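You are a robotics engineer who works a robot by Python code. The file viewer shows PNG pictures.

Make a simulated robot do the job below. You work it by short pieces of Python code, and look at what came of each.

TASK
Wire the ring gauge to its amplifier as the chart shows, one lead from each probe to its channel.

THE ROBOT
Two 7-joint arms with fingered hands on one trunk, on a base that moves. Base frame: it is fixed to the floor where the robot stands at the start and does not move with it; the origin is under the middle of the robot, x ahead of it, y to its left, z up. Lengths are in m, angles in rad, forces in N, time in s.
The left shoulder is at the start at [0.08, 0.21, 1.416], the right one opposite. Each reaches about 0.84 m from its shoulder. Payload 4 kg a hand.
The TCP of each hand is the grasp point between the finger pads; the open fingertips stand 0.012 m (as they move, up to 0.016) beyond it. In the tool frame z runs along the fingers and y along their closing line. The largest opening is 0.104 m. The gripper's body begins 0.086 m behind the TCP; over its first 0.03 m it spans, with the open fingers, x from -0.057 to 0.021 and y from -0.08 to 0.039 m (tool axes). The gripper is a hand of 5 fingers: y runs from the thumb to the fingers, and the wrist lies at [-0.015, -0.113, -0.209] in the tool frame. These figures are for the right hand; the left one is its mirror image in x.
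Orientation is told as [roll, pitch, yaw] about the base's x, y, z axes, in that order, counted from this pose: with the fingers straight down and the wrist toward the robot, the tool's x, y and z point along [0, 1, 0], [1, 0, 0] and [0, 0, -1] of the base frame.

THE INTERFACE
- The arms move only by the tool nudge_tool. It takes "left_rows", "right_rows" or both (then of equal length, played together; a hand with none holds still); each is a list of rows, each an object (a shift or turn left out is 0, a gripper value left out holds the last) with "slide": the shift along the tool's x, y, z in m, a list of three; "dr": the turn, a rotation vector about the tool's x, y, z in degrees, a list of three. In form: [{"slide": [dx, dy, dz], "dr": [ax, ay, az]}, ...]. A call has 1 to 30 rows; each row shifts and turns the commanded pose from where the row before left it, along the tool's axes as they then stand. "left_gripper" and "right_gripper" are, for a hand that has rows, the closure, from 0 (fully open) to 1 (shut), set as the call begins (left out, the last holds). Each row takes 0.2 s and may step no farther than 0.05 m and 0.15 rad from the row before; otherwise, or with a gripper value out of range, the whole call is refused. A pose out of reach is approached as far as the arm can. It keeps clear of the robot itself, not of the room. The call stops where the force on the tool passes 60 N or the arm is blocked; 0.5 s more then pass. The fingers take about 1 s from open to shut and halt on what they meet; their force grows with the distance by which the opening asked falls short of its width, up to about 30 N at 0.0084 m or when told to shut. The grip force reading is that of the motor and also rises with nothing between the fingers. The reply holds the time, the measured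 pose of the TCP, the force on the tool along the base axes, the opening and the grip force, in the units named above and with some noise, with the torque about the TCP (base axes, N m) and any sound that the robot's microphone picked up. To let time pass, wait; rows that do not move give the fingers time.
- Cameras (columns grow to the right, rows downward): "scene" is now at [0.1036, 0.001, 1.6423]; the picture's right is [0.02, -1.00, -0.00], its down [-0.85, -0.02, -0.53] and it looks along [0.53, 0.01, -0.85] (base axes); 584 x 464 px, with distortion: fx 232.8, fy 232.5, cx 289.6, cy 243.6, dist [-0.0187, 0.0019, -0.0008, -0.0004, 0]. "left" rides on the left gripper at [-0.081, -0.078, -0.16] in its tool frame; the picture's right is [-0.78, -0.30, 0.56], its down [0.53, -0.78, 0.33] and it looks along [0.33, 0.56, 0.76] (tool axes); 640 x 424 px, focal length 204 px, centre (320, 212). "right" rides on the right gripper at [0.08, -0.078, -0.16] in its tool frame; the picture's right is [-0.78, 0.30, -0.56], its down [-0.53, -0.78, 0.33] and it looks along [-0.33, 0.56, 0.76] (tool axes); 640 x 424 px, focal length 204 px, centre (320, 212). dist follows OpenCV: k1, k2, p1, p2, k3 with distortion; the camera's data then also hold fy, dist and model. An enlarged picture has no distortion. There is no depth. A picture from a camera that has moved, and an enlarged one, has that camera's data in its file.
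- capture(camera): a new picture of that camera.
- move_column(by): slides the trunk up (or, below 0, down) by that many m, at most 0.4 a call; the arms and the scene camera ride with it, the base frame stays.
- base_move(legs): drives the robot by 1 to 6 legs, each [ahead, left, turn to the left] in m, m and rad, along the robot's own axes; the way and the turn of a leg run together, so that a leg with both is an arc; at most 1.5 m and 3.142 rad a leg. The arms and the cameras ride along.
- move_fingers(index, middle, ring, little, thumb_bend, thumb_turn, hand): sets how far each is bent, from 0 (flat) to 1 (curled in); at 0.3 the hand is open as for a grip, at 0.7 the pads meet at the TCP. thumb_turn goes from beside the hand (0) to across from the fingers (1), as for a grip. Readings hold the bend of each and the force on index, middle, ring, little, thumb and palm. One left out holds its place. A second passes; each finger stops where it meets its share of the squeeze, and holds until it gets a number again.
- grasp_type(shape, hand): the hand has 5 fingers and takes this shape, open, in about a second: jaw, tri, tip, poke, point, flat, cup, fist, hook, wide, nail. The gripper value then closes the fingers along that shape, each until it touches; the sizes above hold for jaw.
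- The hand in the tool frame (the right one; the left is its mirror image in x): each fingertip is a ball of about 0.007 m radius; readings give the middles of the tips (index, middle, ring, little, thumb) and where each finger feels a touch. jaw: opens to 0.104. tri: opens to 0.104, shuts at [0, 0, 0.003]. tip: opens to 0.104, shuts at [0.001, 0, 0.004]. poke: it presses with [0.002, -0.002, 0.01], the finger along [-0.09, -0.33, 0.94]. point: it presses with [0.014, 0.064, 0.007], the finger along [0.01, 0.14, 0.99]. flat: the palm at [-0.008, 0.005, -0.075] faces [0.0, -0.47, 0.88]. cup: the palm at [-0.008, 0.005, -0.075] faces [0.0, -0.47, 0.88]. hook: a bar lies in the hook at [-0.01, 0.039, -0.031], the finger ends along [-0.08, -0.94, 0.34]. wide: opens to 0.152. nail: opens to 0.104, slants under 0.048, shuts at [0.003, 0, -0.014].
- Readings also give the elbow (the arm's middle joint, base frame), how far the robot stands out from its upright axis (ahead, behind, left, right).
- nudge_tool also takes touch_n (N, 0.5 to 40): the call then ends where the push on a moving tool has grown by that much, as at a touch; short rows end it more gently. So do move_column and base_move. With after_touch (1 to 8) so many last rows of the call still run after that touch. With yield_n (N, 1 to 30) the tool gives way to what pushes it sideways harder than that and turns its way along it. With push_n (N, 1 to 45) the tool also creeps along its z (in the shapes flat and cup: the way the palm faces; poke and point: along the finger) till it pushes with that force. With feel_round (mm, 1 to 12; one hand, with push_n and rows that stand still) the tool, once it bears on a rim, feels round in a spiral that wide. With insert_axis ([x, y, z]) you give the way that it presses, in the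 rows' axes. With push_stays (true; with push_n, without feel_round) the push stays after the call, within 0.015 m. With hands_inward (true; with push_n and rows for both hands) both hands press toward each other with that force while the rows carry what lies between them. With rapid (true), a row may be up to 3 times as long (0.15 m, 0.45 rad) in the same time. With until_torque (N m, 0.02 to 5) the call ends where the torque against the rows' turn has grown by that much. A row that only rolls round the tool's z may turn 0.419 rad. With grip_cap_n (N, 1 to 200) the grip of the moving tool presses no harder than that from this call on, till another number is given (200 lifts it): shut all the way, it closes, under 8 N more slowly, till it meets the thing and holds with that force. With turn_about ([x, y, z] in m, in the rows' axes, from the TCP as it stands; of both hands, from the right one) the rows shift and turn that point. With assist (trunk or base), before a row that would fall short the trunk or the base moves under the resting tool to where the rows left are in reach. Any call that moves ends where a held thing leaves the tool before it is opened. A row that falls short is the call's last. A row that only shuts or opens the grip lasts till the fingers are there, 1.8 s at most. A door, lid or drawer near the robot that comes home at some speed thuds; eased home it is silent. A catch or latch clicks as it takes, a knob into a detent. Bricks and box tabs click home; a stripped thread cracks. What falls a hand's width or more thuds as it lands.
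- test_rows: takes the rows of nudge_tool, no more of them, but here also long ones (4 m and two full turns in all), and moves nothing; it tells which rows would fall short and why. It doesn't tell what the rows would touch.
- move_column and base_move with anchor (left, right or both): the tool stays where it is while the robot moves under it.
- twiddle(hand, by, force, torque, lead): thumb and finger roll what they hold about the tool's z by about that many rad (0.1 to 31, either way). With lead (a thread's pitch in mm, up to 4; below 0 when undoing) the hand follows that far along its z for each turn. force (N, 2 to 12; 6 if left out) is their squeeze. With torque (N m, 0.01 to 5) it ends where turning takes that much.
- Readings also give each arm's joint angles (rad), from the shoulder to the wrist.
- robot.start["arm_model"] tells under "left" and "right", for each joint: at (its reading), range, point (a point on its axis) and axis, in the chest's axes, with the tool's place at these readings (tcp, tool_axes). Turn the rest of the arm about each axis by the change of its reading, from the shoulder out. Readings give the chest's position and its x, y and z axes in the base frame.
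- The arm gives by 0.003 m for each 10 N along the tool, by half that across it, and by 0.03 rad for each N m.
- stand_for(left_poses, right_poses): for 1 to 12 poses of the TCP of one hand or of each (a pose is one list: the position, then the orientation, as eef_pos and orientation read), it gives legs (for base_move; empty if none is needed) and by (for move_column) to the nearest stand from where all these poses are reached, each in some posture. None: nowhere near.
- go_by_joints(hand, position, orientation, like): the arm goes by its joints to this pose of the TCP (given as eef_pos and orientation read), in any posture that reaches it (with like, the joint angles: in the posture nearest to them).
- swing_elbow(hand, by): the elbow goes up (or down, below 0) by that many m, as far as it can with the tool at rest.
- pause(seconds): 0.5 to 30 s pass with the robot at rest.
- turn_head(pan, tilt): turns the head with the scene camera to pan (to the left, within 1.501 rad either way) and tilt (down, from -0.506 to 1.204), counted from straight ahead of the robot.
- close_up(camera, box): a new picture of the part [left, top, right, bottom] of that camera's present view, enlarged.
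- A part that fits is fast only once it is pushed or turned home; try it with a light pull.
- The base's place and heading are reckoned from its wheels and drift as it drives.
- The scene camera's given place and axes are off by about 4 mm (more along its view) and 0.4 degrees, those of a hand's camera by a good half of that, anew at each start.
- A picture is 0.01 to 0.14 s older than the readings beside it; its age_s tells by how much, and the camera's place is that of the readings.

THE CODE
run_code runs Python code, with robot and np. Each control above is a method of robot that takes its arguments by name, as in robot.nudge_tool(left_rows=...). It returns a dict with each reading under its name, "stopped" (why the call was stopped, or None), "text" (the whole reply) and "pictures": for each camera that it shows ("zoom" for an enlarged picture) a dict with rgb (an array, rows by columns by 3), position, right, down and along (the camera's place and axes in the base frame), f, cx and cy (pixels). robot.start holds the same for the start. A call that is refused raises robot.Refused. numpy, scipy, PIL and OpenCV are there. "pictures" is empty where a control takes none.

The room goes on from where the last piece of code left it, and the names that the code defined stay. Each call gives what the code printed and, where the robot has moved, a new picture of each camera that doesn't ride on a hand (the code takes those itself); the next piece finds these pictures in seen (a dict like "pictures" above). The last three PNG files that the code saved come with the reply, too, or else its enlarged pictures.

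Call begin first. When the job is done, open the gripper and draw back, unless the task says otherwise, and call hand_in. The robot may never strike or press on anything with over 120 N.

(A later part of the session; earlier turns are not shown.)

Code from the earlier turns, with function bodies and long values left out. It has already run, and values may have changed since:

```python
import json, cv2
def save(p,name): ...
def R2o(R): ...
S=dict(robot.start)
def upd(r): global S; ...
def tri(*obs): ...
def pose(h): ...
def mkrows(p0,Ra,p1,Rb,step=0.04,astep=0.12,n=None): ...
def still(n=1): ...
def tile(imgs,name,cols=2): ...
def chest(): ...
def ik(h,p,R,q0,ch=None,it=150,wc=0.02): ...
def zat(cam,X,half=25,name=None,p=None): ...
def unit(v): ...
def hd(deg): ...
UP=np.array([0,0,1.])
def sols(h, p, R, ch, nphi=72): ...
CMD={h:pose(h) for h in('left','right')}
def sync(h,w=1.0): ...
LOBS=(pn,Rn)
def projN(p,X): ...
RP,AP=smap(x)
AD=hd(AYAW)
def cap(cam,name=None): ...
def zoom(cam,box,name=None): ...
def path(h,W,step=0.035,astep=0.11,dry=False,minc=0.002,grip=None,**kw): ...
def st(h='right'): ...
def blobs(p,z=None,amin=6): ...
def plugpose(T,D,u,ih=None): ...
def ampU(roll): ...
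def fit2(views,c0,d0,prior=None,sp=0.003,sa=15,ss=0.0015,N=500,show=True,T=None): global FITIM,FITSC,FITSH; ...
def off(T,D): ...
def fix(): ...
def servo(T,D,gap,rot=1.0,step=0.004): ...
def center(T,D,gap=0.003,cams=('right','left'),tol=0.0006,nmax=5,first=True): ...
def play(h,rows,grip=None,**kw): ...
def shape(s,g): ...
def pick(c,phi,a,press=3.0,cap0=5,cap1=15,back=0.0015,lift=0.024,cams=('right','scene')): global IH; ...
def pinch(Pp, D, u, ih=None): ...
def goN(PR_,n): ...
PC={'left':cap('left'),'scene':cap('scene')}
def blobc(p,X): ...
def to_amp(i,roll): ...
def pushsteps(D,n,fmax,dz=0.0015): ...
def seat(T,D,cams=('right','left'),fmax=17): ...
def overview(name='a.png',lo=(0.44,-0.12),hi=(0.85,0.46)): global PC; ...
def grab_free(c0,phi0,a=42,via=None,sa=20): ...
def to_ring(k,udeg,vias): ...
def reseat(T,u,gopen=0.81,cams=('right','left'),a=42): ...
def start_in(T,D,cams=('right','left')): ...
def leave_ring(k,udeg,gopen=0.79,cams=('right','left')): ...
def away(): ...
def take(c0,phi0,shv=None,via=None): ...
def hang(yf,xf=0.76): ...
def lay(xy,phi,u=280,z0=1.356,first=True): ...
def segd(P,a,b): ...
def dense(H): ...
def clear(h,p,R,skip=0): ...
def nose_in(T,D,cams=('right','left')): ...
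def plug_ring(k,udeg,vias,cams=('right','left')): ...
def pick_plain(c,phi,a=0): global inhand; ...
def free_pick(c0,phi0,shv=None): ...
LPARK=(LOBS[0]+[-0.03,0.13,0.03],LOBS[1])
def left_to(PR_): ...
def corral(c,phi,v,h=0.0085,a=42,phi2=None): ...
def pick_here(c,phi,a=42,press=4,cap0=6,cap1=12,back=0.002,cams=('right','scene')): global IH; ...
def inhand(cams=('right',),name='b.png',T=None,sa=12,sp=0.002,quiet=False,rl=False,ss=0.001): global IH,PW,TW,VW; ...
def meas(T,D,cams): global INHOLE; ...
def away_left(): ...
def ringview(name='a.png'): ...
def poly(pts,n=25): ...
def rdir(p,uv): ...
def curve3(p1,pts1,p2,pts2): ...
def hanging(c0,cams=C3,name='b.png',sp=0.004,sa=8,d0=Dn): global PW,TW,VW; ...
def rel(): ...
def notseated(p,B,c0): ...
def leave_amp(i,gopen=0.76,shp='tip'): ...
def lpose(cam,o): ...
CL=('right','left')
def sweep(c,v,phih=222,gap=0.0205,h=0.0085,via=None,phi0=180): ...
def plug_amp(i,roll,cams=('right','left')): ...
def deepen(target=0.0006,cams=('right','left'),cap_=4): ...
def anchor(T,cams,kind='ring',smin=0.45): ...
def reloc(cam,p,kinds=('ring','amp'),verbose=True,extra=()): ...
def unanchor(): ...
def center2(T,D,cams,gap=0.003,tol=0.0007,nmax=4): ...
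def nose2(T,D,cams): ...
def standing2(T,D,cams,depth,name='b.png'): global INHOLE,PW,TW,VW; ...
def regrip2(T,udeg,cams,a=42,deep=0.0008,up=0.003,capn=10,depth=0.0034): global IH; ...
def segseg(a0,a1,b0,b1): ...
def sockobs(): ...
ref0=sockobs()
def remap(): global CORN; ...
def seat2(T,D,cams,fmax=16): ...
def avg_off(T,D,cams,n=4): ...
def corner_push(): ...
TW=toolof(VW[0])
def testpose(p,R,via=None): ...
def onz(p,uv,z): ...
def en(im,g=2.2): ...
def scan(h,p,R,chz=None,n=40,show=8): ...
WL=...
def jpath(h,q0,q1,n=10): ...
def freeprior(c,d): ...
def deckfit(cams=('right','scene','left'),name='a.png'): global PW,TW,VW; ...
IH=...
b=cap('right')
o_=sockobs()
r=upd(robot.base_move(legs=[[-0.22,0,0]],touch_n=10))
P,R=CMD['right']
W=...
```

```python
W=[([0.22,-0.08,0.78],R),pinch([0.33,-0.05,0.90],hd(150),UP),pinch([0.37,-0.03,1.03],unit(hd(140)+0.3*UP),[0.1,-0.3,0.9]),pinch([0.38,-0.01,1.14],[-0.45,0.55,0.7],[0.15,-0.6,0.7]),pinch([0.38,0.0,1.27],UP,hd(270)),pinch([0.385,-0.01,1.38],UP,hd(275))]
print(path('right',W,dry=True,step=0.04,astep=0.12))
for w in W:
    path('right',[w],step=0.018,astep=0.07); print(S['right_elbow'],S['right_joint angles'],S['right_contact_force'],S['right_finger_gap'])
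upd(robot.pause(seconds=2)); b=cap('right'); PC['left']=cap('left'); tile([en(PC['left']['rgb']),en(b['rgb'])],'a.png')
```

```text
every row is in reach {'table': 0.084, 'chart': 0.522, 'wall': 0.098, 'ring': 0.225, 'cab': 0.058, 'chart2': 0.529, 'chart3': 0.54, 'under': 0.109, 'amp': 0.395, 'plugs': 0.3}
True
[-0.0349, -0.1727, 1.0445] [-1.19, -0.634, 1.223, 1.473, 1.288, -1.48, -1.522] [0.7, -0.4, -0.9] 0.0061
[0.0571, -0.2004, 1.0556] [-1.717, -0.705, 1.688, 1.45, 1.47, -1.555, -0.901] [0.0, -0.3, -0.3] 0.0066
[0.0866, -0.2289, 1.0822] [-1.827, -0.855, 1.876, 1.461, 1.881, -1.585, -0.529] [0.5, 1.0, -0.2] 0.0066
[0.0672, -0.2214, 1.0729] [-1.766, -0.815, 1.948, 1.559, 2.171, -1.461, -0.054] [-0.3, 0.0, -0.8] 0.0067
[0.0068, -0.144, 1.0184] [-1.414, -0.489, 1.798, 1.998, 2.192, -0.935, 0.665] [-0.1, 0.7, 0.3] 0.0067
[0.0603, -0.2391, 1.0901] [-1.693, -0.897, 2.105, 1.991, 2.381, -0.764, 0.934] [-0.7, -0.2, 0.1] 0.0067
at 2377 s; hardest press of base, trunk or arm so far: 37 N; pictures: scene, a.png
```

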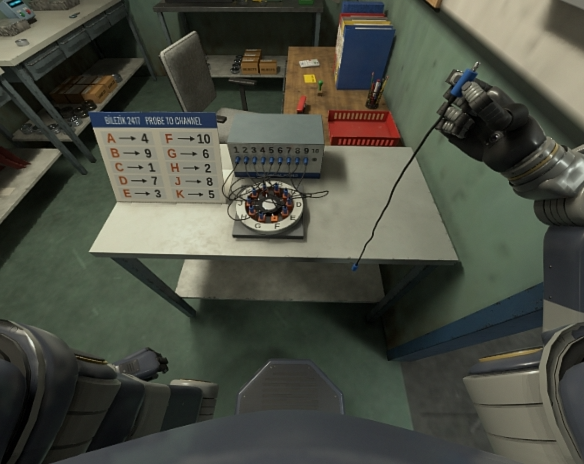

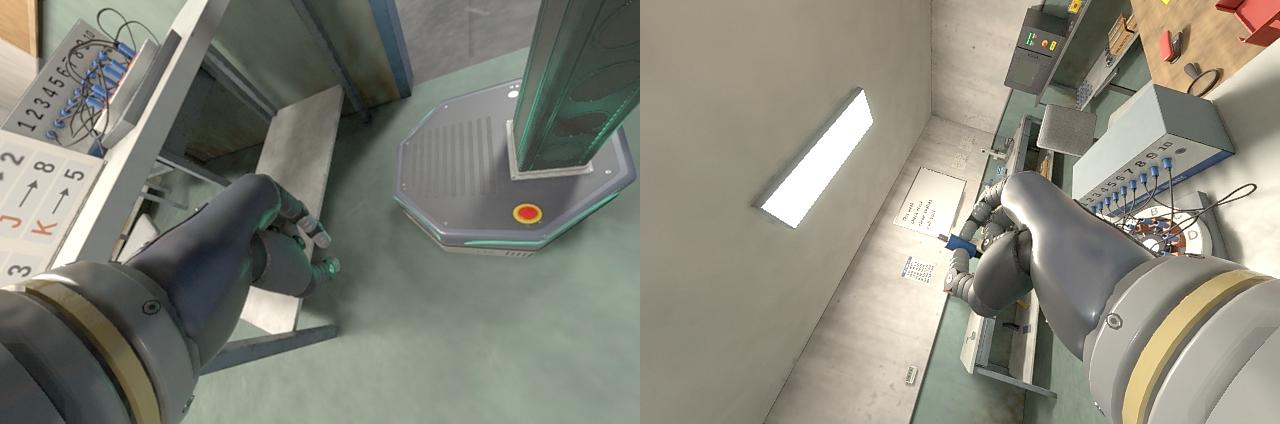

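```python
q0=np.array(S['right_joint angles']); P,R=pose('right')
o=scan('right',P,R,show=12)
q1,err,pts=ik('right',P,R,[1.45,0.9,-1.04,2.0,2.38,-0.76,0.93],wc=0.0); print(q1.round(2),err); jpath('right',q0,q1)
ch=(chest()[0]+[0.21,0,0],chest()[1])
for nm,pr in [('ch10',plugpose(AP[10]-0.01*AD,AD,ampU(50))),('mid',pinch([0.76,0.15,1.13],[0.7,0,0.7],[0,-1,0.3]))]:
    print(nm)
    for q,pts in sols('right',pr[0],pr[1],ch): print(q.round(2),pts[3].round(2))
```

```text
q [ 1.62  1.59 -1.59  1.97  0.58  0.7   2.98] elbow [ 0.01 -0.31  1.29] wrist [ 0.29 -0.19  1.28] m 0.02
  q [ 1.62  1.64 -1.63  1.97  0.67  0.73  2.91] elbow [ 0.01 -0.31  1.31] wrist [ 0.29 -0.19  1.28] m 0.09
  q [ 1.56  1.15 -1.28  1.97  2.84 -0.63  0.56] elbow [ 0.03 -0.28  1.16] wrist [ 0.29 -0.19  1.28] m 0.02
  q [ 1.51  2.08 -1.97  1.97  1.19  1.1   2.57] elbow [ 0.04 -0.27  1.44] wrist [ 0.29 -0.19  1.28] m 0.08
  q [ 1.49  2.12 -2.01  1.97  1.22  1.14  2.55] elbow [ 0.05 -0.26  1.45] wrist [ 0.29 -0.19  1.28] m 0.04
  q [-1.7  -0.9   2.11  1.97 -0.75  0.77 -2.22] elbow [ 0.06 -0.24  1.09] wrist [ 0.29 -0.19  1.28] m 0.16
  q [ 0.99  0.62 -0.42  1.97 -1.2   1.12 -1.94] elbow [ 0.13 -0.15  1.03] wrist [ 0.29 -0.19  1.28] m 0.60
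  q [ 0.82  0.59 -0.22  1.97  1.86 -1.21  1.24] elbow [ 0.15 -0.12  1.02] wrist [ 0.29 -0.19  1.28] m 0.60
  q [ 0.75  0.58 -0.14  1.97  1.83 -1.25  1.25] elbow [ 0.15 -0.11  1.02] wrist [ 0.29 -0.19  1.28] m 0.60
  q [ 0.53  0.58  0.13  1.97  1.74 -1.37  1.28] elbow [ 0.18 -0.08  1.02] wrist [ 0.29 -0.19  1.28] m 0.60
  q [ 0.45  0.59  0.22  1.97 -1.43  1.41 -1.86] elbow [ 0.18 -0.07  1.02] wrist [ 0.29 -0.19  1.28] m 0.60
  q [ 0.11  0.68  0.64  1.97  1.56 -1.63  1.3 ] elbow [ 0.22 -0.02  1.04] wrist [ 0.29 -0.19  1.28] m 0.38
  q [ 0.08  0.7   0.69  1.97 -1.6   1.66 -1.84] elbow [ 0.23 -0.01  1.05] wrist [ 0.29 -0.19  1.28] m 0.35
  q [-0.09  0.82  0.93  1.97 -1.71  1.83 -1.86] elbow [0.26 0.03 1.07] wrist [ 0.29 -0.19  1.28] m 0.18
  q [-0.19  0.95  1.09  1.97 -1.82  1.97 -1.89] elbow [0.28 0.05 1.1 ] wrist [ 0.29 -0.19  1.28] m 0.03
  q [-0.2   0.96  1.1   1.97  1.31 -1.99  1.25] elbow [0.28 0.06 1.11] wrist [ 0.29 -0.19  1.28] m 0.02
[ 1.44  0.9  -1.04  1.97  2.39 -0.77  0.92] 2.6551838897765306e-09
0.0 [0.38 0.01 1.38] elbow [ 0.06 -0.24  1.09] wrist [ 0.28 -0.19  1.28] cab 0.059
0.1 [ 0.4  -0.04  1.31] elbow [-0.01 -0.19  1.06] wrist [ 0.25 -0.2   1.2 ] cab 0.107
0.2 [ 0.39 -0.06  1.26] elbow [-0.05 -0.13  1.03] wrist [ 0.23 -0.18  1.13] wall 0.139
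0.3 [ 0.39 -0.06  1.25] elbow [-0.05 -0.07  1.01] wrist [ 0.23 -0.15  1.1 ] wall 0.152
0.4 [ 0.39 -0.06  1.27] elbow [-0.02 -0.02  0.99] wrist [ 0.25 -0.12  1.1 ] wall 0.17
0.5 [ 0.39 -0.06  1.33] elbow [0.03 0.   0.98] wrist [ 0.27 -0.11  1.12] wall 0.179
0.6 [ 0.38 -0.06  1.39] elbow [ 0.08 -0.01  0.99] wrist [ 0.3  -0.11  1.17] cab 0.162
0.7 [ 0.36 -0.04  1.44] elbow [ 0.12 -0.05  1.  ] wrist [ 0.31 -0.13  1.22] cab 0.103
0.8 [ 0.35 -0.02  1.46] elbow [ 0.14 -0.11  1.02] wrist [ 0.31 -0.14  1.26] cab 0.064
0.9 [0.36 0.01 1.44] elbow [ 0.12 -0.18  1.05] wrist [ 0.3  -0.16  1.28] cab 0.057
1.0 [0.39 0.   1.38] elbow [ 0.06 -0.24  1.09] wrist [ 0.29 -0.19  1.28] cab 0.057
ch10
[-0.39  0.62  0.37  1.3  -0.07 -1.54  1.97] [0.4  0.06 1.03]
[ 0.14  0.64 -0.48  1.3   0.32 -1.5   2.27] [ 0.42 -0.04  1.03]
[-0.45  0.64  0.47  1.3  -0.13 -1.53  1.92] [0.4  0.07 1.03]
mid
[-0.22  0.34  0.2   1.76  0.66 -1.04  1.69] [0.34 0.01 1.  ]
[ 0.44  0.4  -0.63  1.76  0.74 -0.89  1.92] [ 0.34 -0.06  1.  ]
[ 0.78  1.54 -2.    1.76 -0.38 -0.35 -1.98] [ 0.46 -0.23  1.28]
[ 0.32  0.37 -0.46  1.76  0.72 -0.92  1.87] [ 0.34 -0.05  1.  ]
[-0.02  0.34 -0.04  1.76  0.69 -1.    1.75] [ 0.34 -0.01  1.  ]
at 2377 s; hardest press of base, trunk or arm so far: 37 N; pictures: none, as the robot has not moved
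```

```python
path('right',[pinch([0.345,0.02,1.34],UP,hd(275))],step=0.012); sync('right')
q0=np.array(S['right_joint angles']); P,R=pose('right')
q1,err,pts=ik('right',P,R,[0.99,0.62,-0.42,1.97,1.94,-1.12,1.2],wc=0.0); print(q0,q1.round(2),err); jpath('right',q0,q1)
```

```text
[-1.494 -0.702  1.915  2.164  2.276 -0.798  0.906] [ 1.05  0.36 -0.47  2.16  1.89 -1.18  1.16] 3.3625259392360918e-09
0.0 [0.34 0.03 1.35] elbow [ 0.01 -0.2   1.05] wrist [ 0.24 -0.16  1.24] cab 0.102
0.1 [0.35 0.02 1.31] elbow [-0.03 -0.16  1.04] wrist [ 0.22 -0.16  1.2 ] cab 0.124
0.2 [0.35 0.01 1.28] elbow [-0.05 -0.12  1.02] wrist [ 0.21 -0.15  1.17] cab 0.153
0.3 [0.35 0.   1.27] elbow [-0.05 -0.07  1.01] wrist [ 0.2  -0.14  1.15] cab 0.177
0.4 [0.35 0.   1.28] elbow [-0.04 -0.04  1.  ] wrist [ 0.21 -0.13  1.14] cab 0.188
0.5 [0.35 0.01 1.3 ] elbow [-0.02 -0.01  0.99] wrist [ 0.22 -0.12  1.14] cab 0.186
0.6 [0.35 0.01 1.32] elbow [0.01 0.   0.99] wrist [ 0.23 -0.12  1.16] cab 0.171
0.7 [0.34 0.01 1.34] elbow [ 0.04 -0.    0.98] wrist [ 0.24 -0.12  1.18] cab 0.149
0.8 [0.34 0.02 1.36] elbow [ 0.07 -0.02  0.99] wrist [ 0.25 -0.13  1.2 ] cab 0.126
0.9 [0.34 0.03 1.36] elbow [ 0.08 -0.05  0.99] wrist [ 0.25 -0.14  1.23] cab 0.11
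1.0 [0.34 0.04 1.35] elbow [ 0.08 -0.09  1.  ] wrist [ 0.24 -0.16  1.24] cab 0.103
at 2379 s; hardest press of base, trunk or arm so far: 37 N; pictures: scene
```

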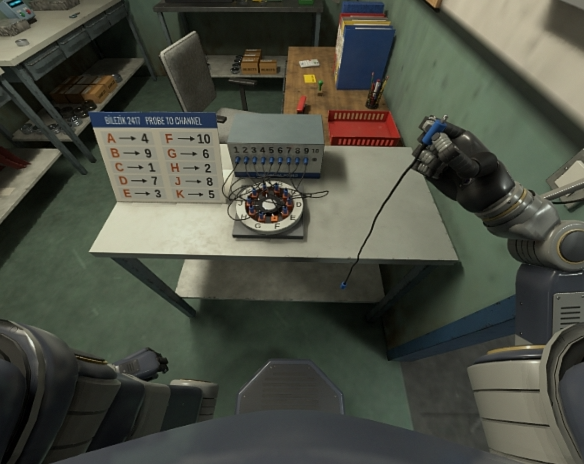

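```python
r=upd(robot.go_by_joints(hand='right',position=[float(x) for x in P],orientation=[float(x) for x in R2o(R)],like=[float(x) for x in q1])); print(r['stopped']); sync('right'); st()
sync('left')
WL=[([0.16,0.62,0.80],[0,-0.2,-0.7]),([0.26,0.66,0.90],[0,-0.3,-0.6]),(LPARK[0]-[0.21,0,0],LPARK[1])]
print(path('left',WL,dry=True))
for w in WL:
    path('left',[w],step=0.025,astep=0.08); print(S['left_elbow'],S['left_joint angles'])
```

```text
Traceback (most recent call last):
  File "code317", line 1, in <module>
    r=upd(robot.go_by_joints(hand='right',position=[float(x) for x in P],orientation=[float(x) for x in R2o(R)],like=[float(x) for x in q1])); print(r['stopped']); sync('right'); st()
          ~~~~~~~~~~~~~~~~~~^^^^^^^^^^^^^^^^^^^^^^^^^^^^^^^^^^^^^^^^^^^^^^^^^^^^^^^^^^^^^^^^^^^^^^^^^^^^^^^^^^^^^^^^^^^^^^^^^^^^^^^^^^^^^^^^
Refused: it found no way there; nothing moved
at 2379 s; hardest press of base, trunk or arm so far: 37 N; pictures: scene
```

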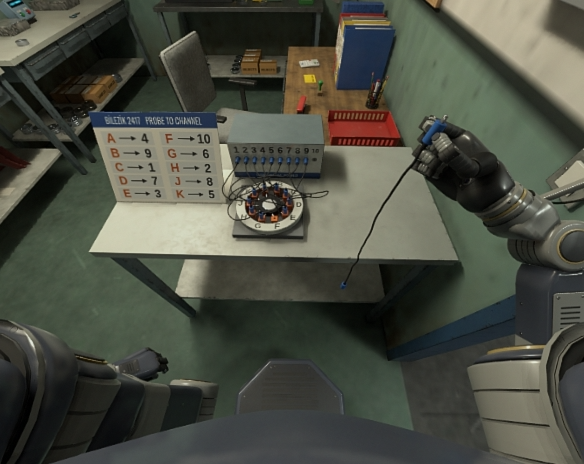

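```python
path('right',[pinch([0.345,0.04,1.26],UP,hd(270))],step=0.012); 
r=upd(robot.swing_elbow(hand='right',by=-0.05)); sync('right'); st()
q0=np.array(S['right_joint angles']); P,R=pose('right'); P2=P+[0,0,0.04]
q1,err,pts=ik('right',P2,R,[0.7,0.2,-0.2,2.1,1.9,-1.1,1.1],wc=0.0); print(q0,q1.round(2),err); jpath('right',q0,q1)
```

```text
right p=[0.3482 0.0539 1.2599] o=[2.026 0.036 0.   ] F=[0.4, -0.3, -0.8] M=[0.02, 0.01, 0.0] gap=0.0067 gf=15.1 ff=[15.2, 0.1, 0.0, 0.2, 14.9, 0.1] t=2382.6 
   q [-0.859, -0.182, 1.335, 2.149, 1.922, -1.126, 0.75] elbow [-0.0033, -0.0408, 0.9914]
[-0.859 -0.182  1.335  2.149  1.922 -1.126  0.75 ] [ 0.76  0.09 -0.19  2.2   1.76 -1.24  0.99] 1.118419367015838e-09
0.0 [0.34 0.06 1.26] elbow [-0.01 -0.04  0.99] wrist [ 0.23 -0.13  1.16] cab 0.178
0.1 [0.34 0.06 1.26] elbow [-0.01 -0.03  0.99] wrist [ 0.23 -0.12  1.16] cab 0.181
0.2 [0.35 0.06 1.26] elbow [-0.   -0.02  0.99] wrist [ 0.23 -0.12  1.16] cab 0.182
0.3 [0.35 0.06 1.27] elbow [ 0.   -0.01  0.99] wrist [ 0.23 -0.12  1.16] cab 0.181
0.4 [0.35 0.06 1.28] elbow [ 0.01 -0.    0.99] wrist [ 0.23 -0.12  1.16] cab 0.179
0.5 [0.35 0.06 1.28] elbow [0.02 0.   0.99] wrist [ 0.23 -0.12  1.16] cab 0.175
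0.6 [0.35 0.06 1.29] elbow [0.03 0.   0.99] wrist [ 0.23 -0.12  1.17] cab 0.17
0.7 [0.35 0.05 1.29] elbow [0.03 0.   0.99] wrist [ 0.23 -0.12  1.18] cab 0.165
0.8 [0.35 0.05 1.3 ] elbow [ 0.04 -0.    0.98] wrist [ 0.23 -0.12  1.18] cab 0.159
0.9 [0.35 0.05 1.3 ] elbow [ 0.05 -0.01  0.98] wrist [ 0.23 -0.12  1.19] cab 0.154
1.0 [0.35 0.05 1.3 ] elbow [ 0.05 -0.02  0.98] wrist [ 0.23 -0.13  1.2 ] cab 0.15
at 2383 s; hardest press of base, trunk or arm so far: 37 N; pictures: scene
```

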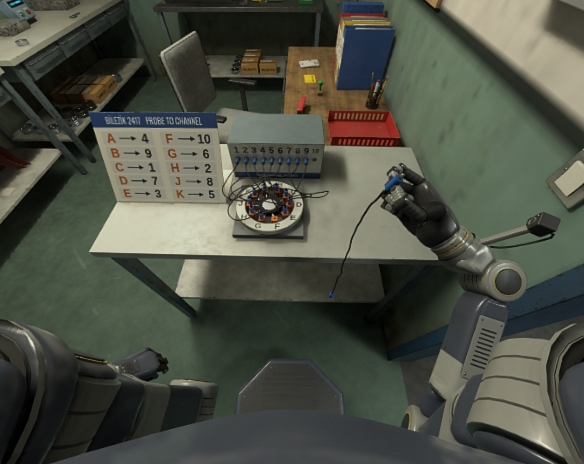

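```python
r=upd(robot.go_by_joints(hand='right',position=[float(x) for x in P2],orientation=[float(x) for x in R2o(R)],like=[float(x) for x in q1])); print(r['stopped']); sync('right'); st()
path('right',[pinch([0.375,0.0,1.385],UP,hd(280))],step=0.012); st()
sync('left')
WL=[([0.16,0.62,0.80],[0,-0.2,-0.7]),([0.26,0.66,0.90],[0,-0.3,-0.6]),(LPARK[0]-[0.21,0,0],LPARK[1])]
print(path('left',WL,dry=True))
for w in WL:
    path('left',[w],step=0.025,astep=0.08); print(S['left_elbow'],S['left_joint angles'])
PC['left']=cap('left'); save(PC['left'],'a.png')
```

```text
None
right p=[0.3479 0.054  1.3002] o=[2.025 0.036 0.002] F=[-0.3, -0.5, -1.0] M=[-0.03, -0.02, 0.01] gap=0.0066 gf=15.1 ff=[12.5, 0.0, 0.0, 0.1, 11.6, 0.1] t=2389.8 
   q [0.709, 0.086, -0.145, 2.215, 1.752, -1.244, 0.99] elbow [0.0515, -0.0147, 0.9848]
right p=[0.3767 0.0132 1.3869] o=[2.025 0.035 0.171] F=[0.0, 0.0, -0.6] M=[-0.03, -0.03, 0.03] gap=0.0066 gf=14.3 ff=[12.6, 0.0, 0.0, 0.0, 11.7, 0.1] t=2392.6 
   q [0.759, 0.593, -0.162, 1.974, 1.894, -1.271, 1.265] elbow [0.1532, -0.1148, 1.0246]
every row is in reach {'table': 0.165, 'chart': 0.322, 'wall': 0.928, 'ring': 0.307, 'cab': 0.944, 'chart2': 0.344, 'chart3': 0.38, 'under': 0.185, 'amp': 0.503}
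True
[0.0491, 0.4324, 0.9876] [1.693, 0.131, -0.126, 1.367, 0.709, -2.012, -2.131]
[0.052, 0.4874, 0.9918] [1.543, 0.319, -0.22, 1.443, 1.04, -1.957, -1.616]
[0.0636, 0.5661, 1.0271] [1.447, 0.597, -0.447, 1.47, 1.29, -1.967, -1.225]
at 2400 s; hardest press of base, trunk or arm so far: 37 N; pictures: scene, a.png
```

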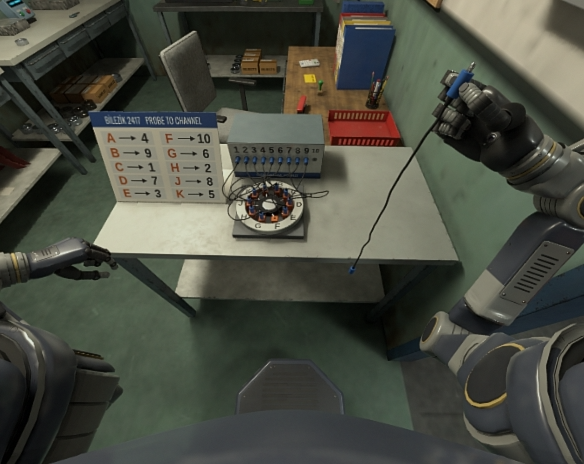

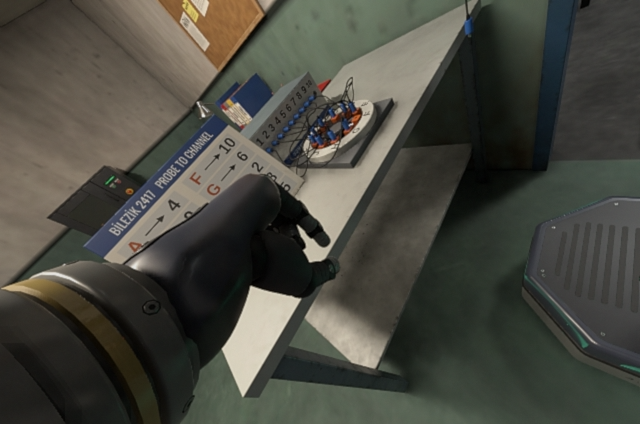

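```python
upd(robot.pause(seconds=2)); PC['scene']=cap('scene'); PC['left']=cap('left')
X,res=tri((PC['scene'],(352,270)),(PC['left'],(469,27))); print(X,res)
c,d=hanging(X,cams=('scene','left'),sp=0.006,sa=15,name='a.png')
print('lowest',c[2]-0.022)
if c[2]-0.022>0.875:
    x0=S['robot x, y, heading'][0]
    r=upd(robot.base_move(legs=[[0.184-x0+0.003,0,0]],touch_n=10)); print(r['stopped'],S['robot x, y, heading'],S['right_finger_gap'],S['hardest press of base, trunk or arm so far'])
    sync('left'); sync('right'); st()
```

```text
[0.3707 0.0237 0.9102] [0. 0.]
plug [0.3692 0.0227 0.9118] dir [ 0.008  0.001 -1.   ] [(69.0, 0.0), (69.0, 0.0), (69.0, 0.1)] [[0.0, 0.0], [0.8, 0.3]]
lowest 0.8898026047996391
None [0.1815, 0.1983, -0.013] 0.006 37 N
right p=[0.5894 0.0144 1.3856] o=[2.025 0.035 0.173] F=[0.8, 0.8, -0.8] M=[-0.01, 0.04, 0.04] gap=0.006 gf=14.6 ff=[12.9, 0.1, 0.0, 0.0, 12.0, 0.0] t=2406.7 
   q [0.761, 0.59, -0.162, 1.977, 1.894, -1.271, 1.265] elbow [0.3693, -0.1174, 1.0271]
at 2407 s; hardest press of base, trunk or arm so far: 37 N; pictures: scene, a.png
```

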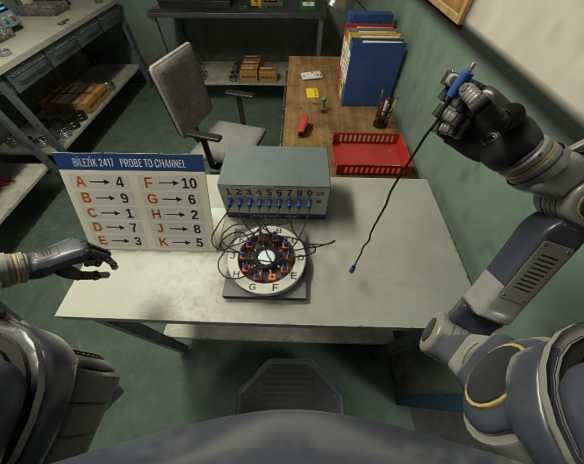

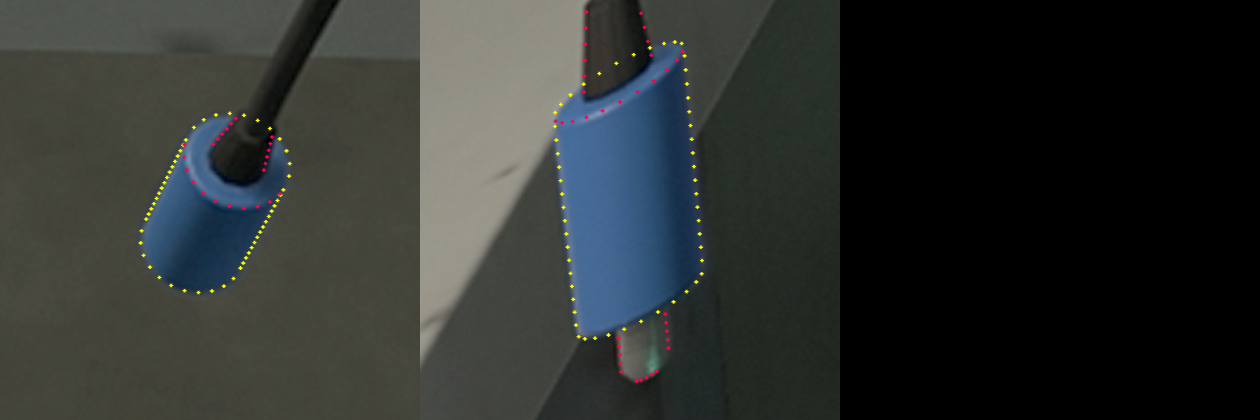

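```python
upd(robot.pause(seconds=2))
o_=sockobs(); print({k:((v-ref0.get(k,0))*1000).round(1) for k,v in o_.items()})
PC['scene']=cap('scene'); PC['left']=cap('left')
zs1=zat('scene',RP['F'],20,None,PC['scene']); zs2=zat('scene',AP[10],20,None,PC['scene']); zl1=zat('left',RP['F'],25,None,PC['left']); zl2=zat('left',AP[10],25,None,PC['left'])
ims=[]
for z,X in ((zs1,RP['F']),(zs2,AP[10]),(zl1,RP['F']),(zl2,AP[10])):
    im=z['rgb'].copy(); uv=projN(z,X); cv2.drawMarker(im,(int(round(uv[0])),int(round(uv[1]))),(0,255,0),cv2.MARKER_CROSS,12,1); ims.append(im)
tile(ims,'a.png')
```

```text
{'F': array([ 1.7, -2.3,  0. ]), 10: array([-0.1, -3.5,  1.1])}
at 2409 s; hardest press of base, trunk or arm so far: 37 N; pictures: scene, a.png
```

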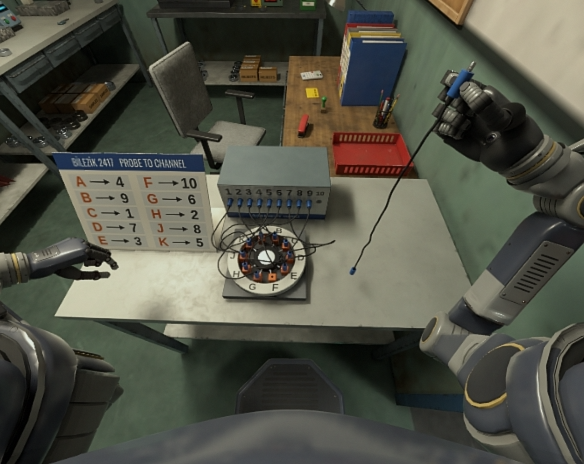

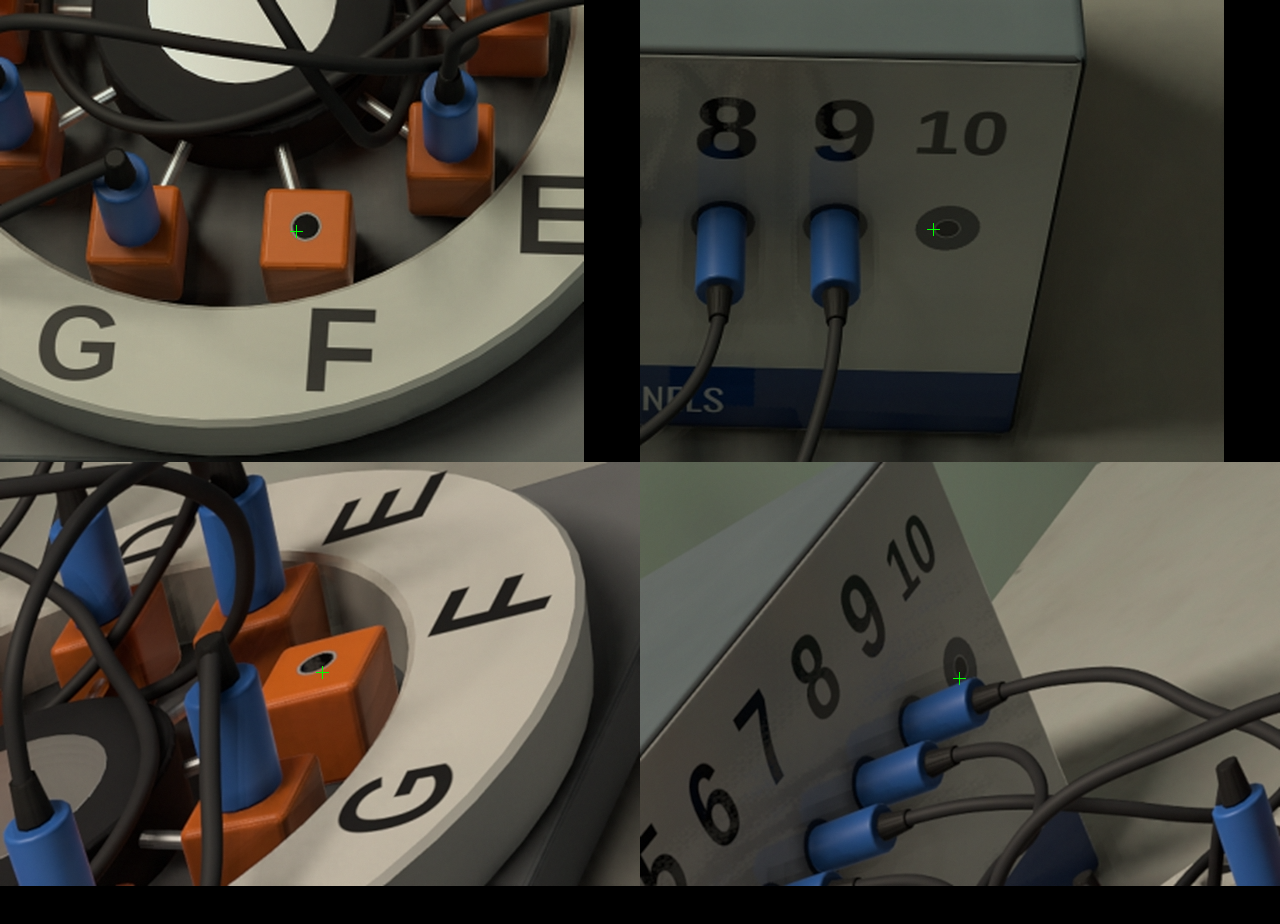

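```python
remap(); left_to(LOBS); fix()
lay((0.535,0.0),185,first=True); st()
PC['scene']=cap('scene'); a=zoom('scene',[230,170,440,337],'a.png'); print([(X.round(3).tolist(),round(A)) for X,A in blobs(a) if 0.44<X[0]<0.75 and -0.3<X[1]<0.14])
```

```text
map shift [ 1.3 -3.   0. ] ['F', 10]
right p=[0.7561 0.0291 1.1891] o=[2.022 0.039 0.172] F=[-0.1, -0.2, 0.7] M=[0.01, -0.03, 0.0] gap=0.0059 gf=14.6 ff=[13.2, 0.1, 0.1, 0.1, 12.4, 0.0] t=2433.3 
   q [0.482, 0.571, -0.185, 1.176, 1.972, -1.307, 0.401] elbow [0.3892, -0.0826, 1.0234]
[([0.542, 0.025, 0.858], 364)]
at 2434 s; hardest press of base, trunk or arm so far: 37 N; pictures: scene, a.png
```

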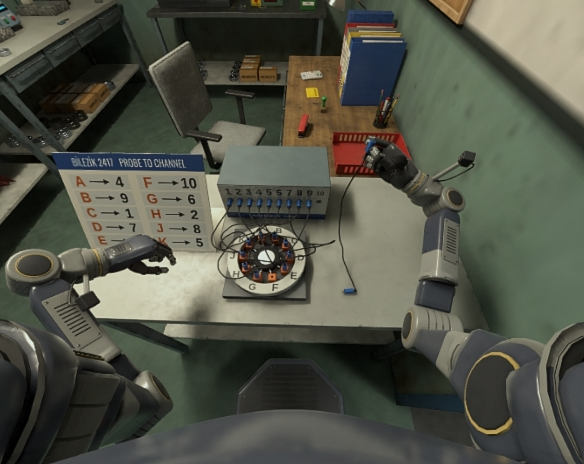

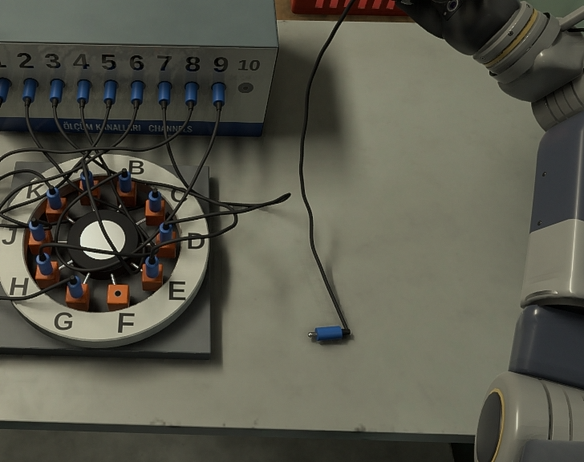

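```python
fix(); s=np.array([0.55,-0.02,0]); d=hd(185)
goN(pinch([0.62,0.0,1.30],UP,hd(280)),14); goN(pinch(s+0.06*d+[0,0,1.375],UP,hd(280)),14); upd(robot.pause(seconds=3)); fix()
PC['scene']=cap('scene'); PC['left']=cap('left'); P,R=CMD['right']; ch_=P+R@IH[0]
c,dd=hanging(ch_+[-0.005,0.02,-0.474],cams=('scene',),sp=0.008,sa=10,name='a.png'); print(ch_,c-ch_)
a=zoom('scene',[230,170,440,337],'b.png')
```

```text
plug [ 0.4917 -0.0212  0.8459] dir [-0.164  0.155 -0.974] [(31.9, 0.0), (31.9, 0.0), (31.9, 0.0)] [[0.0, 0.0]]
[ 0.4905 -0.0232  1.3753] [ 0.0013  0.002  -0.5293]
at 2449 s; hardest press of base, trunk or arm so far: 37 N; pictures: scene, a.png, b.png
```

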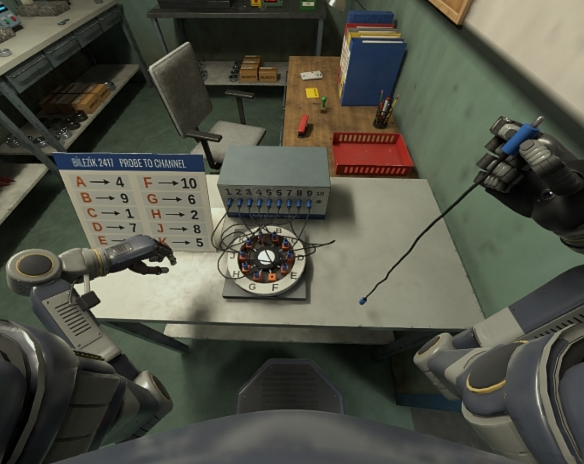

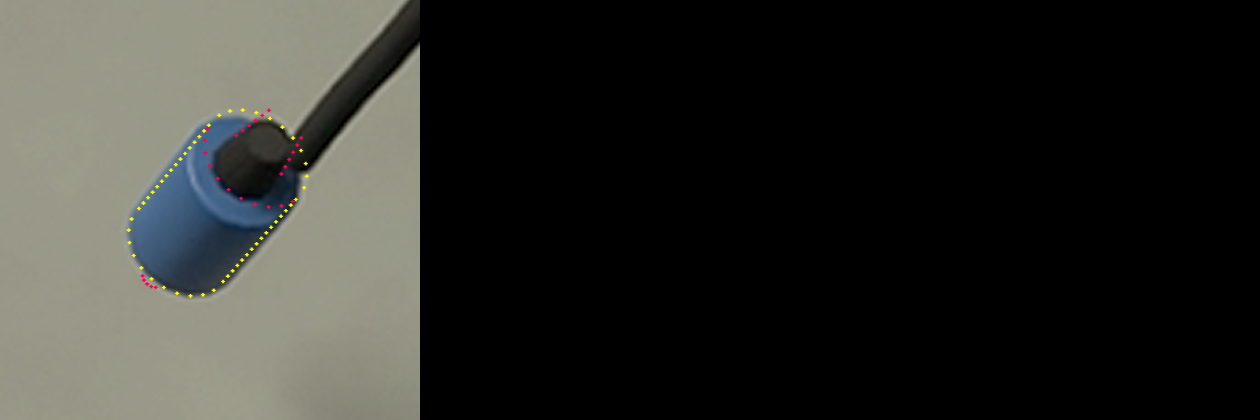

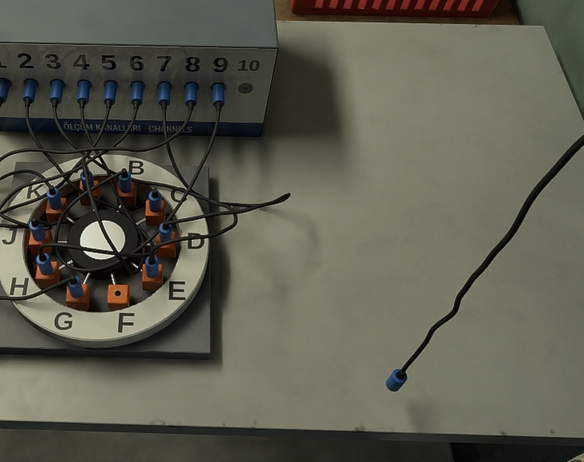

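```python
goN(pinch(s+0.06*d+[0,0,1.356],UP,hd(280)),7); fix()
rows=[];P0,R0_=CMD['right']
for k,z,n in[(0.035,1.345,7),(0.0,1.333,5),(-0.06,1.316,5),(-0.15,1.292,5),(-0.25,1.255,6)]:
    P1,R1=pinch(s+k*d+[0,0,z],UP,hd(280)); rows+=mkrows(P0,R0_,P1,R1,n=n); P0,R0_=P1,R1
print(robot.test_rows(right_rows=rows)['text'][:100]); play('right',rows); play('right',still(3))
a=zoom('scene',[230,170,440,337],'a.png'); B_=[(X.round(3).tolist(),round(A)) for X,A in blobs(a) if 0.44<X[0]<0.75 and -0.3<X[1]<0.14]; print(B_)
```

```text
every row is in reach
right fingertips at the last pose, as now bent (base frame): [[0.813, 0.003, 1
[([0.619, 0.021, 0.858], 335)]
at 2461 s; hardest press of base, trunk or arm so far: 37 N; pictures: scene, a.png
```

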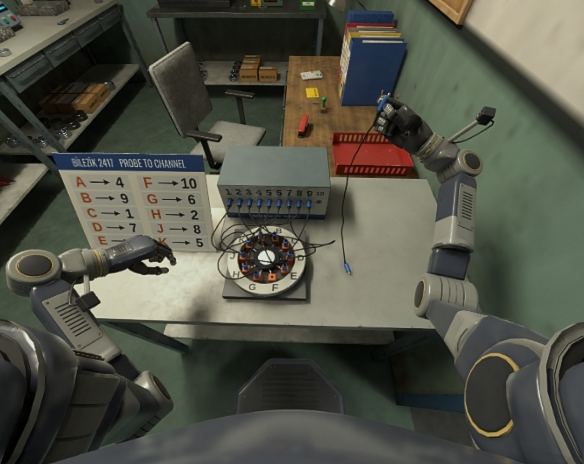

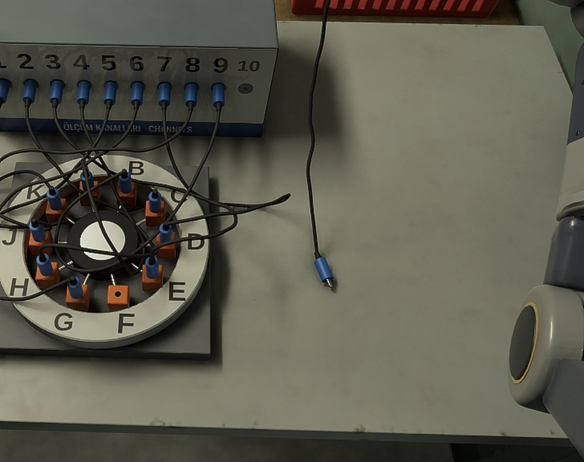

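```python
goN(pinch([0.77,0.0,1.18],UP,hd(280)),8); unanchor()
to_amp(10,50); T=AP[10]; rel()
print('clear at home',{k:round(v,3) for k,v in clear('right',*plugpose(T+0.009*AD,AD,ampU(50))).items() if v<0.02})
a=zoom('scene',[230,170,440,337],'a.png'); B_=[(X.round(3).tolist(),round(A)) for X,A in blobs(a) if 0.44<X[0]<0.75 and -0.3<X[1]<0.14]; print(B_)
```

```text
right p=[0.7723 0.1152 0.9358] o=[ 0.414  0.873 -1.648] F=[0.2, -1.8, -0.6] M=[0.04, 0.02, -0.01] gap=0.0054 gf=15.1 ff=[14.2, 0.1, 0.0, 0.1, 13.6, 0.0] t=2468.8 
   q [0.194, 0.585, -0.531, 1.407, 0.323, -1.536, 2.297] elbow [0.4081, -0.0496, 1.0254]
in tool [  4.3  -2.2 -11.4] a,yaw [10.  -0.7] [(58.1, 0.0), (58.1, 0.1), (58.1, 0.0)] shift [[0.0, 0.9]]
tip-socket mm: along -23.6 lateral [-0.1 -4.4  2. ] tilt [ -0.3 -12.8   9.3]
deep -2.3 along -0.1 side -0.1 a,yaw [10.  -0.7]
clear at home {'amp': 0.001, 'plugs': 0.013}
[]
at 2469 s; hardest press of base, trunk or arm so far: 37 N; pictures: scene, b.png, a.png
```

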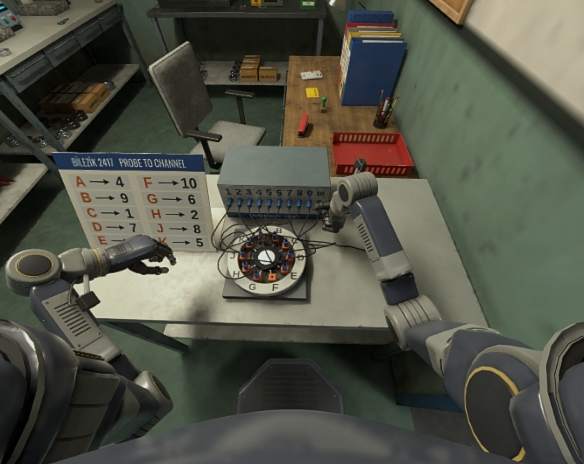

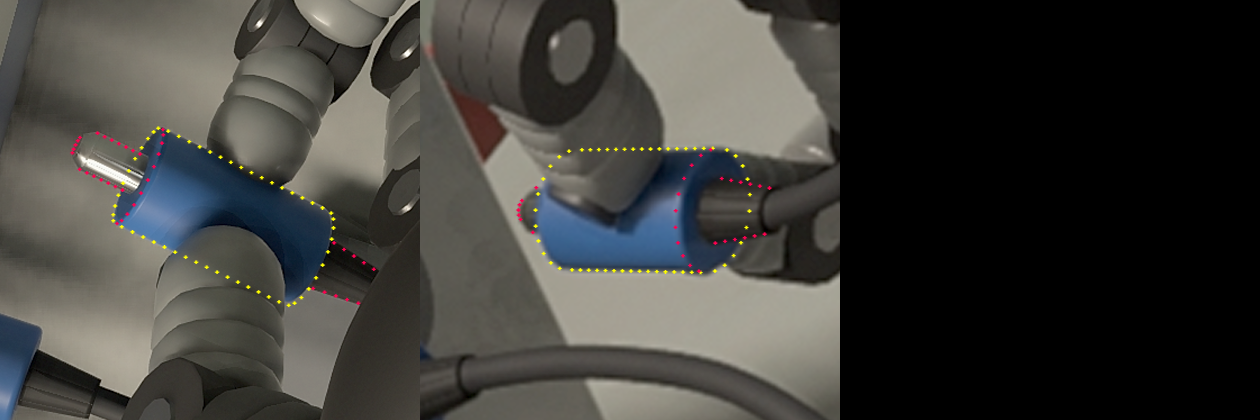

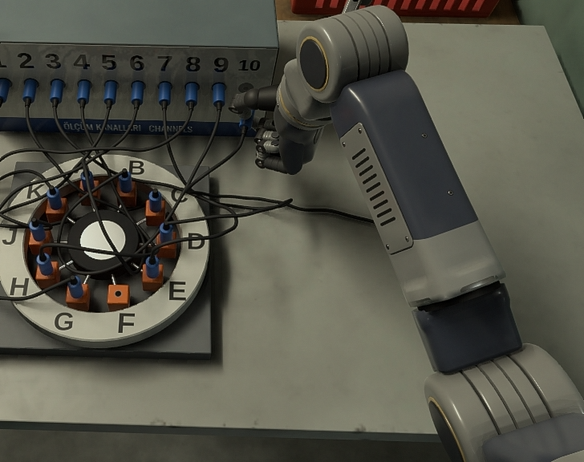

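```python
for roll in [50,60,70,80]:
    pr=plugpose(T+0.009*AD,AD,ampU(roll))
    print(roll,{k:round(v,3) for k,v in clear('right',*pr).items() if v<0.05},path('right',[plugpose(T-0.02*AD,AD,ampU(roll)),pr],dry=True,minc=-1))
```

```text
every row is in reach {'table': 0.064, 'chart': 0.304, 'wall': 0.368, 'ring': 0.068, 'cab': 0.341, 'chart2': 0.3, 'chart3': 0.301, 'under': 0.094, 'amp': 0.001, 'plugs': 0.013}
50 {'amp': 0.001, 'plugs': 0.013} True
every row is in reach {'table': 0.061, 'chart': 0.304, 'wall': 0.333, 'ring': 0.068, 'cab': 0.328, 'chart2': 0.3, 'chart3': 0.301, 'under': 0.091, 'amp': 0.001, 'plugs': 0.016}
60 {'amp': 0.001, 'plugs': 0.016} True
every row is in reach {'table': 0.052, 'chart': 0.304, 'wall': 0.301, 'ring': 0.065, 'cab': 0.324, 'chart2': 0.3, 'chart3': 0.301, 'under': 0.082, 'amp': 0.001, 'plugs': 0.018}
70 {'amp': 0.001, 'plugs': 0.018} True
every row is in reach {'table': 0.044, 'chart': 0.304, 'wall': 0.274, 'ring': 0.063, 'cab': 0.329, 'chart2': 0.3, 'chart3': 0.301, 'under': 0.074, 'amp': 0.002, 'plugs': 0.018}
80 {'table': 0.044, 'amp': 0.002, 'plugs': 0.02} True
at 2469 s; hardest press of base, trunk or arm so far: 37 N; pictures: scene
```

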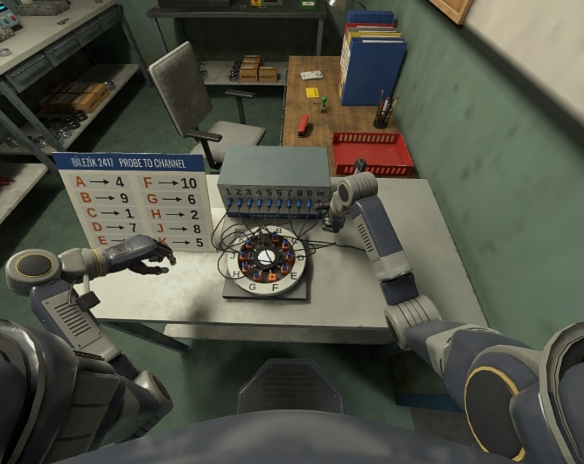

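```python
CMD['right']=TW
path('right',[plugpose(T-0.016*AD,AD,ampU(65))],step=0.006,astep=0.05,minc=0.0); play('right',still(1))
PC['left']=cap('left'); PC['scene']=cap('scene')
anchor(T,('left',),kind='amp')
inhand(CL,T=T,rl=True,sa=8); off(T,AD)
servo(T,AD,0.007,step=0.005)
print(center(T,AD,cams=CL)); rel()
a=zat('scene',T,25,None,PC['scene']); b=zat('left',T-0.01*AD,16,None,PC['left']); tile([a['rgb'],b['rgb']],'a.png')
```

```text
anchor left True 0.77 [-0.7  1.7]
in tool [  4.1  -1.9 -10.8] a,yaw [ 9.4 -0.8] [(66.5, 0.0), (66.4, 0.0), (66.4, 0.0)] shift [[1.0, -0.1]]
tip-socket mm: along -18.5 lateral [-0.  -0.4  1.7] tilt [-0.  -0.3  0.5]
tip-socket mm: along -7.4 lateral [ 0.1  2.3 -1.1] tilt [ 0.   0.3 -0.5]
tip-socket mm: along -2.5 lateral [-0.  -1.5 -0.2] tilt [ 0.   0.3 -0.3]
tip-socket mm: along -2.1 lateral [-0.  -1.2 -0.6] tilt [ 0.   0.3 -0.4]
tip-socket mm: along -5.0 lateral [ 0.   1.5 -0.4] tilt [ 0.   0.5 -0.4]
tip-socket mm: along -1.9 lateral [0.  1.  1.2] tilt [-0.  -0.  -0.7]
tip-socket mm: along -3.6 lateral [ 0.   0.9 -0.2] tilt [ 0.   0.3 -0.5]
False
deep -3.1 along -0.3 side 0.3 a,yaw [10.2 -0.7]
at 2477 s; hardest press of base, trunk or arm so far: 37 N; pictures: scene, b.png, a.png
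```

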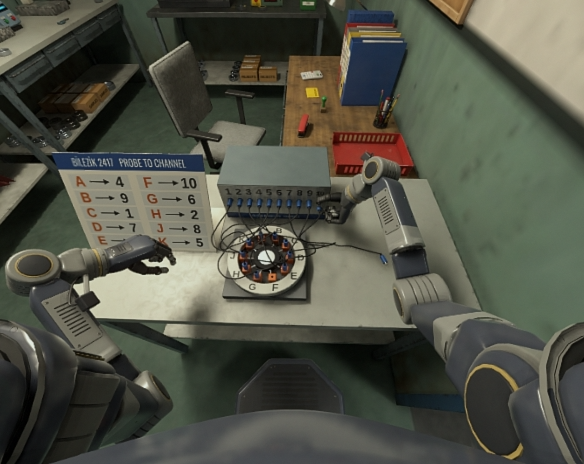

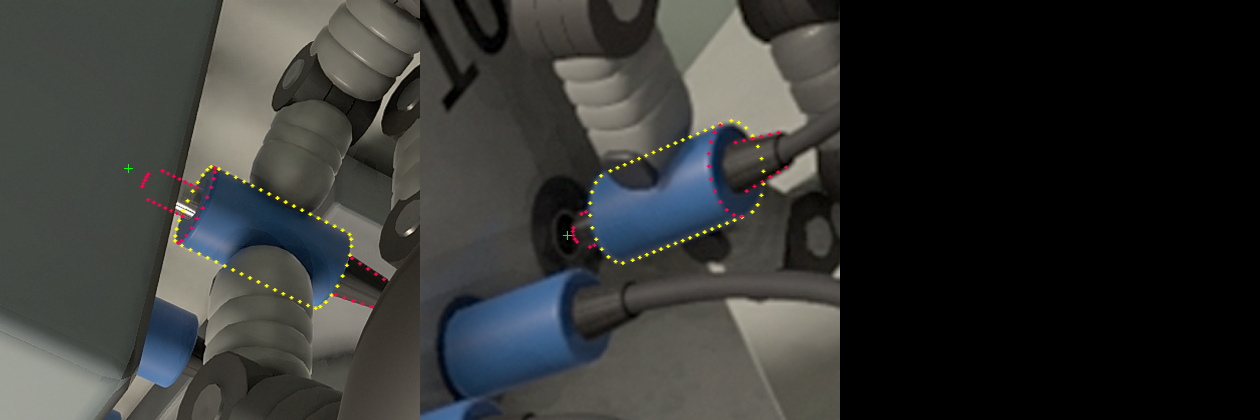

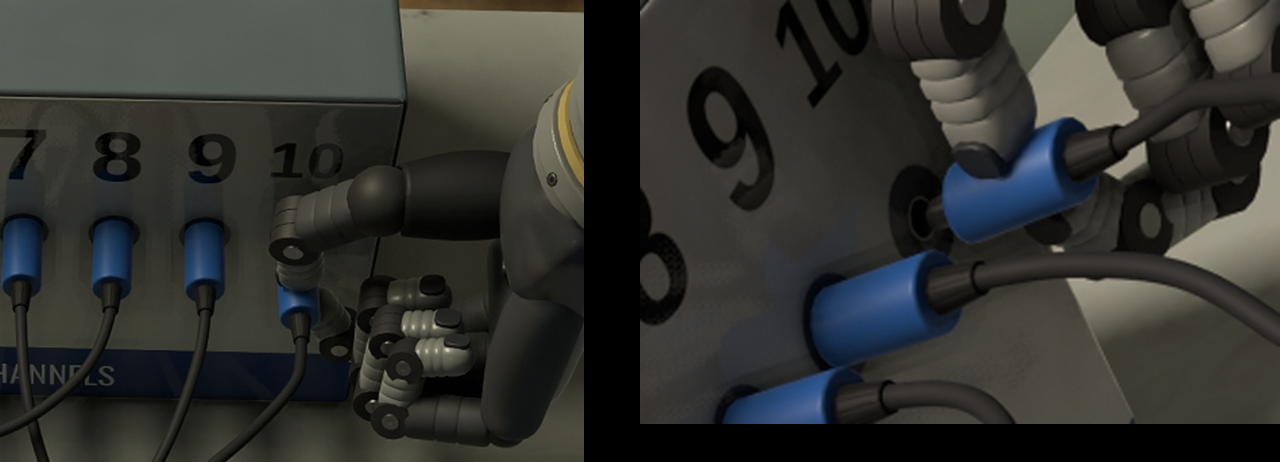

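```python
C3_=('right','left','scene')
e=avg_off(T,AD,C3_,4); print(e*1000, FITSH*1000)
```

```text
[[-3.5, 0.6, 0.2], [-3.4, 0.6, 0.3], [-3.4, 0.6, 0.3], [-3.4, 0.6, 0.3]]
[-3.4212  0.6079  0.2636] [[ 0.      0.    ]
 [ 0.2775 -0.541 ]
 [-1.4336  0.1837]]
at 2478 s; hardest press of base, trunk or arm so far: 37 N; pictures: scene, b.png
```

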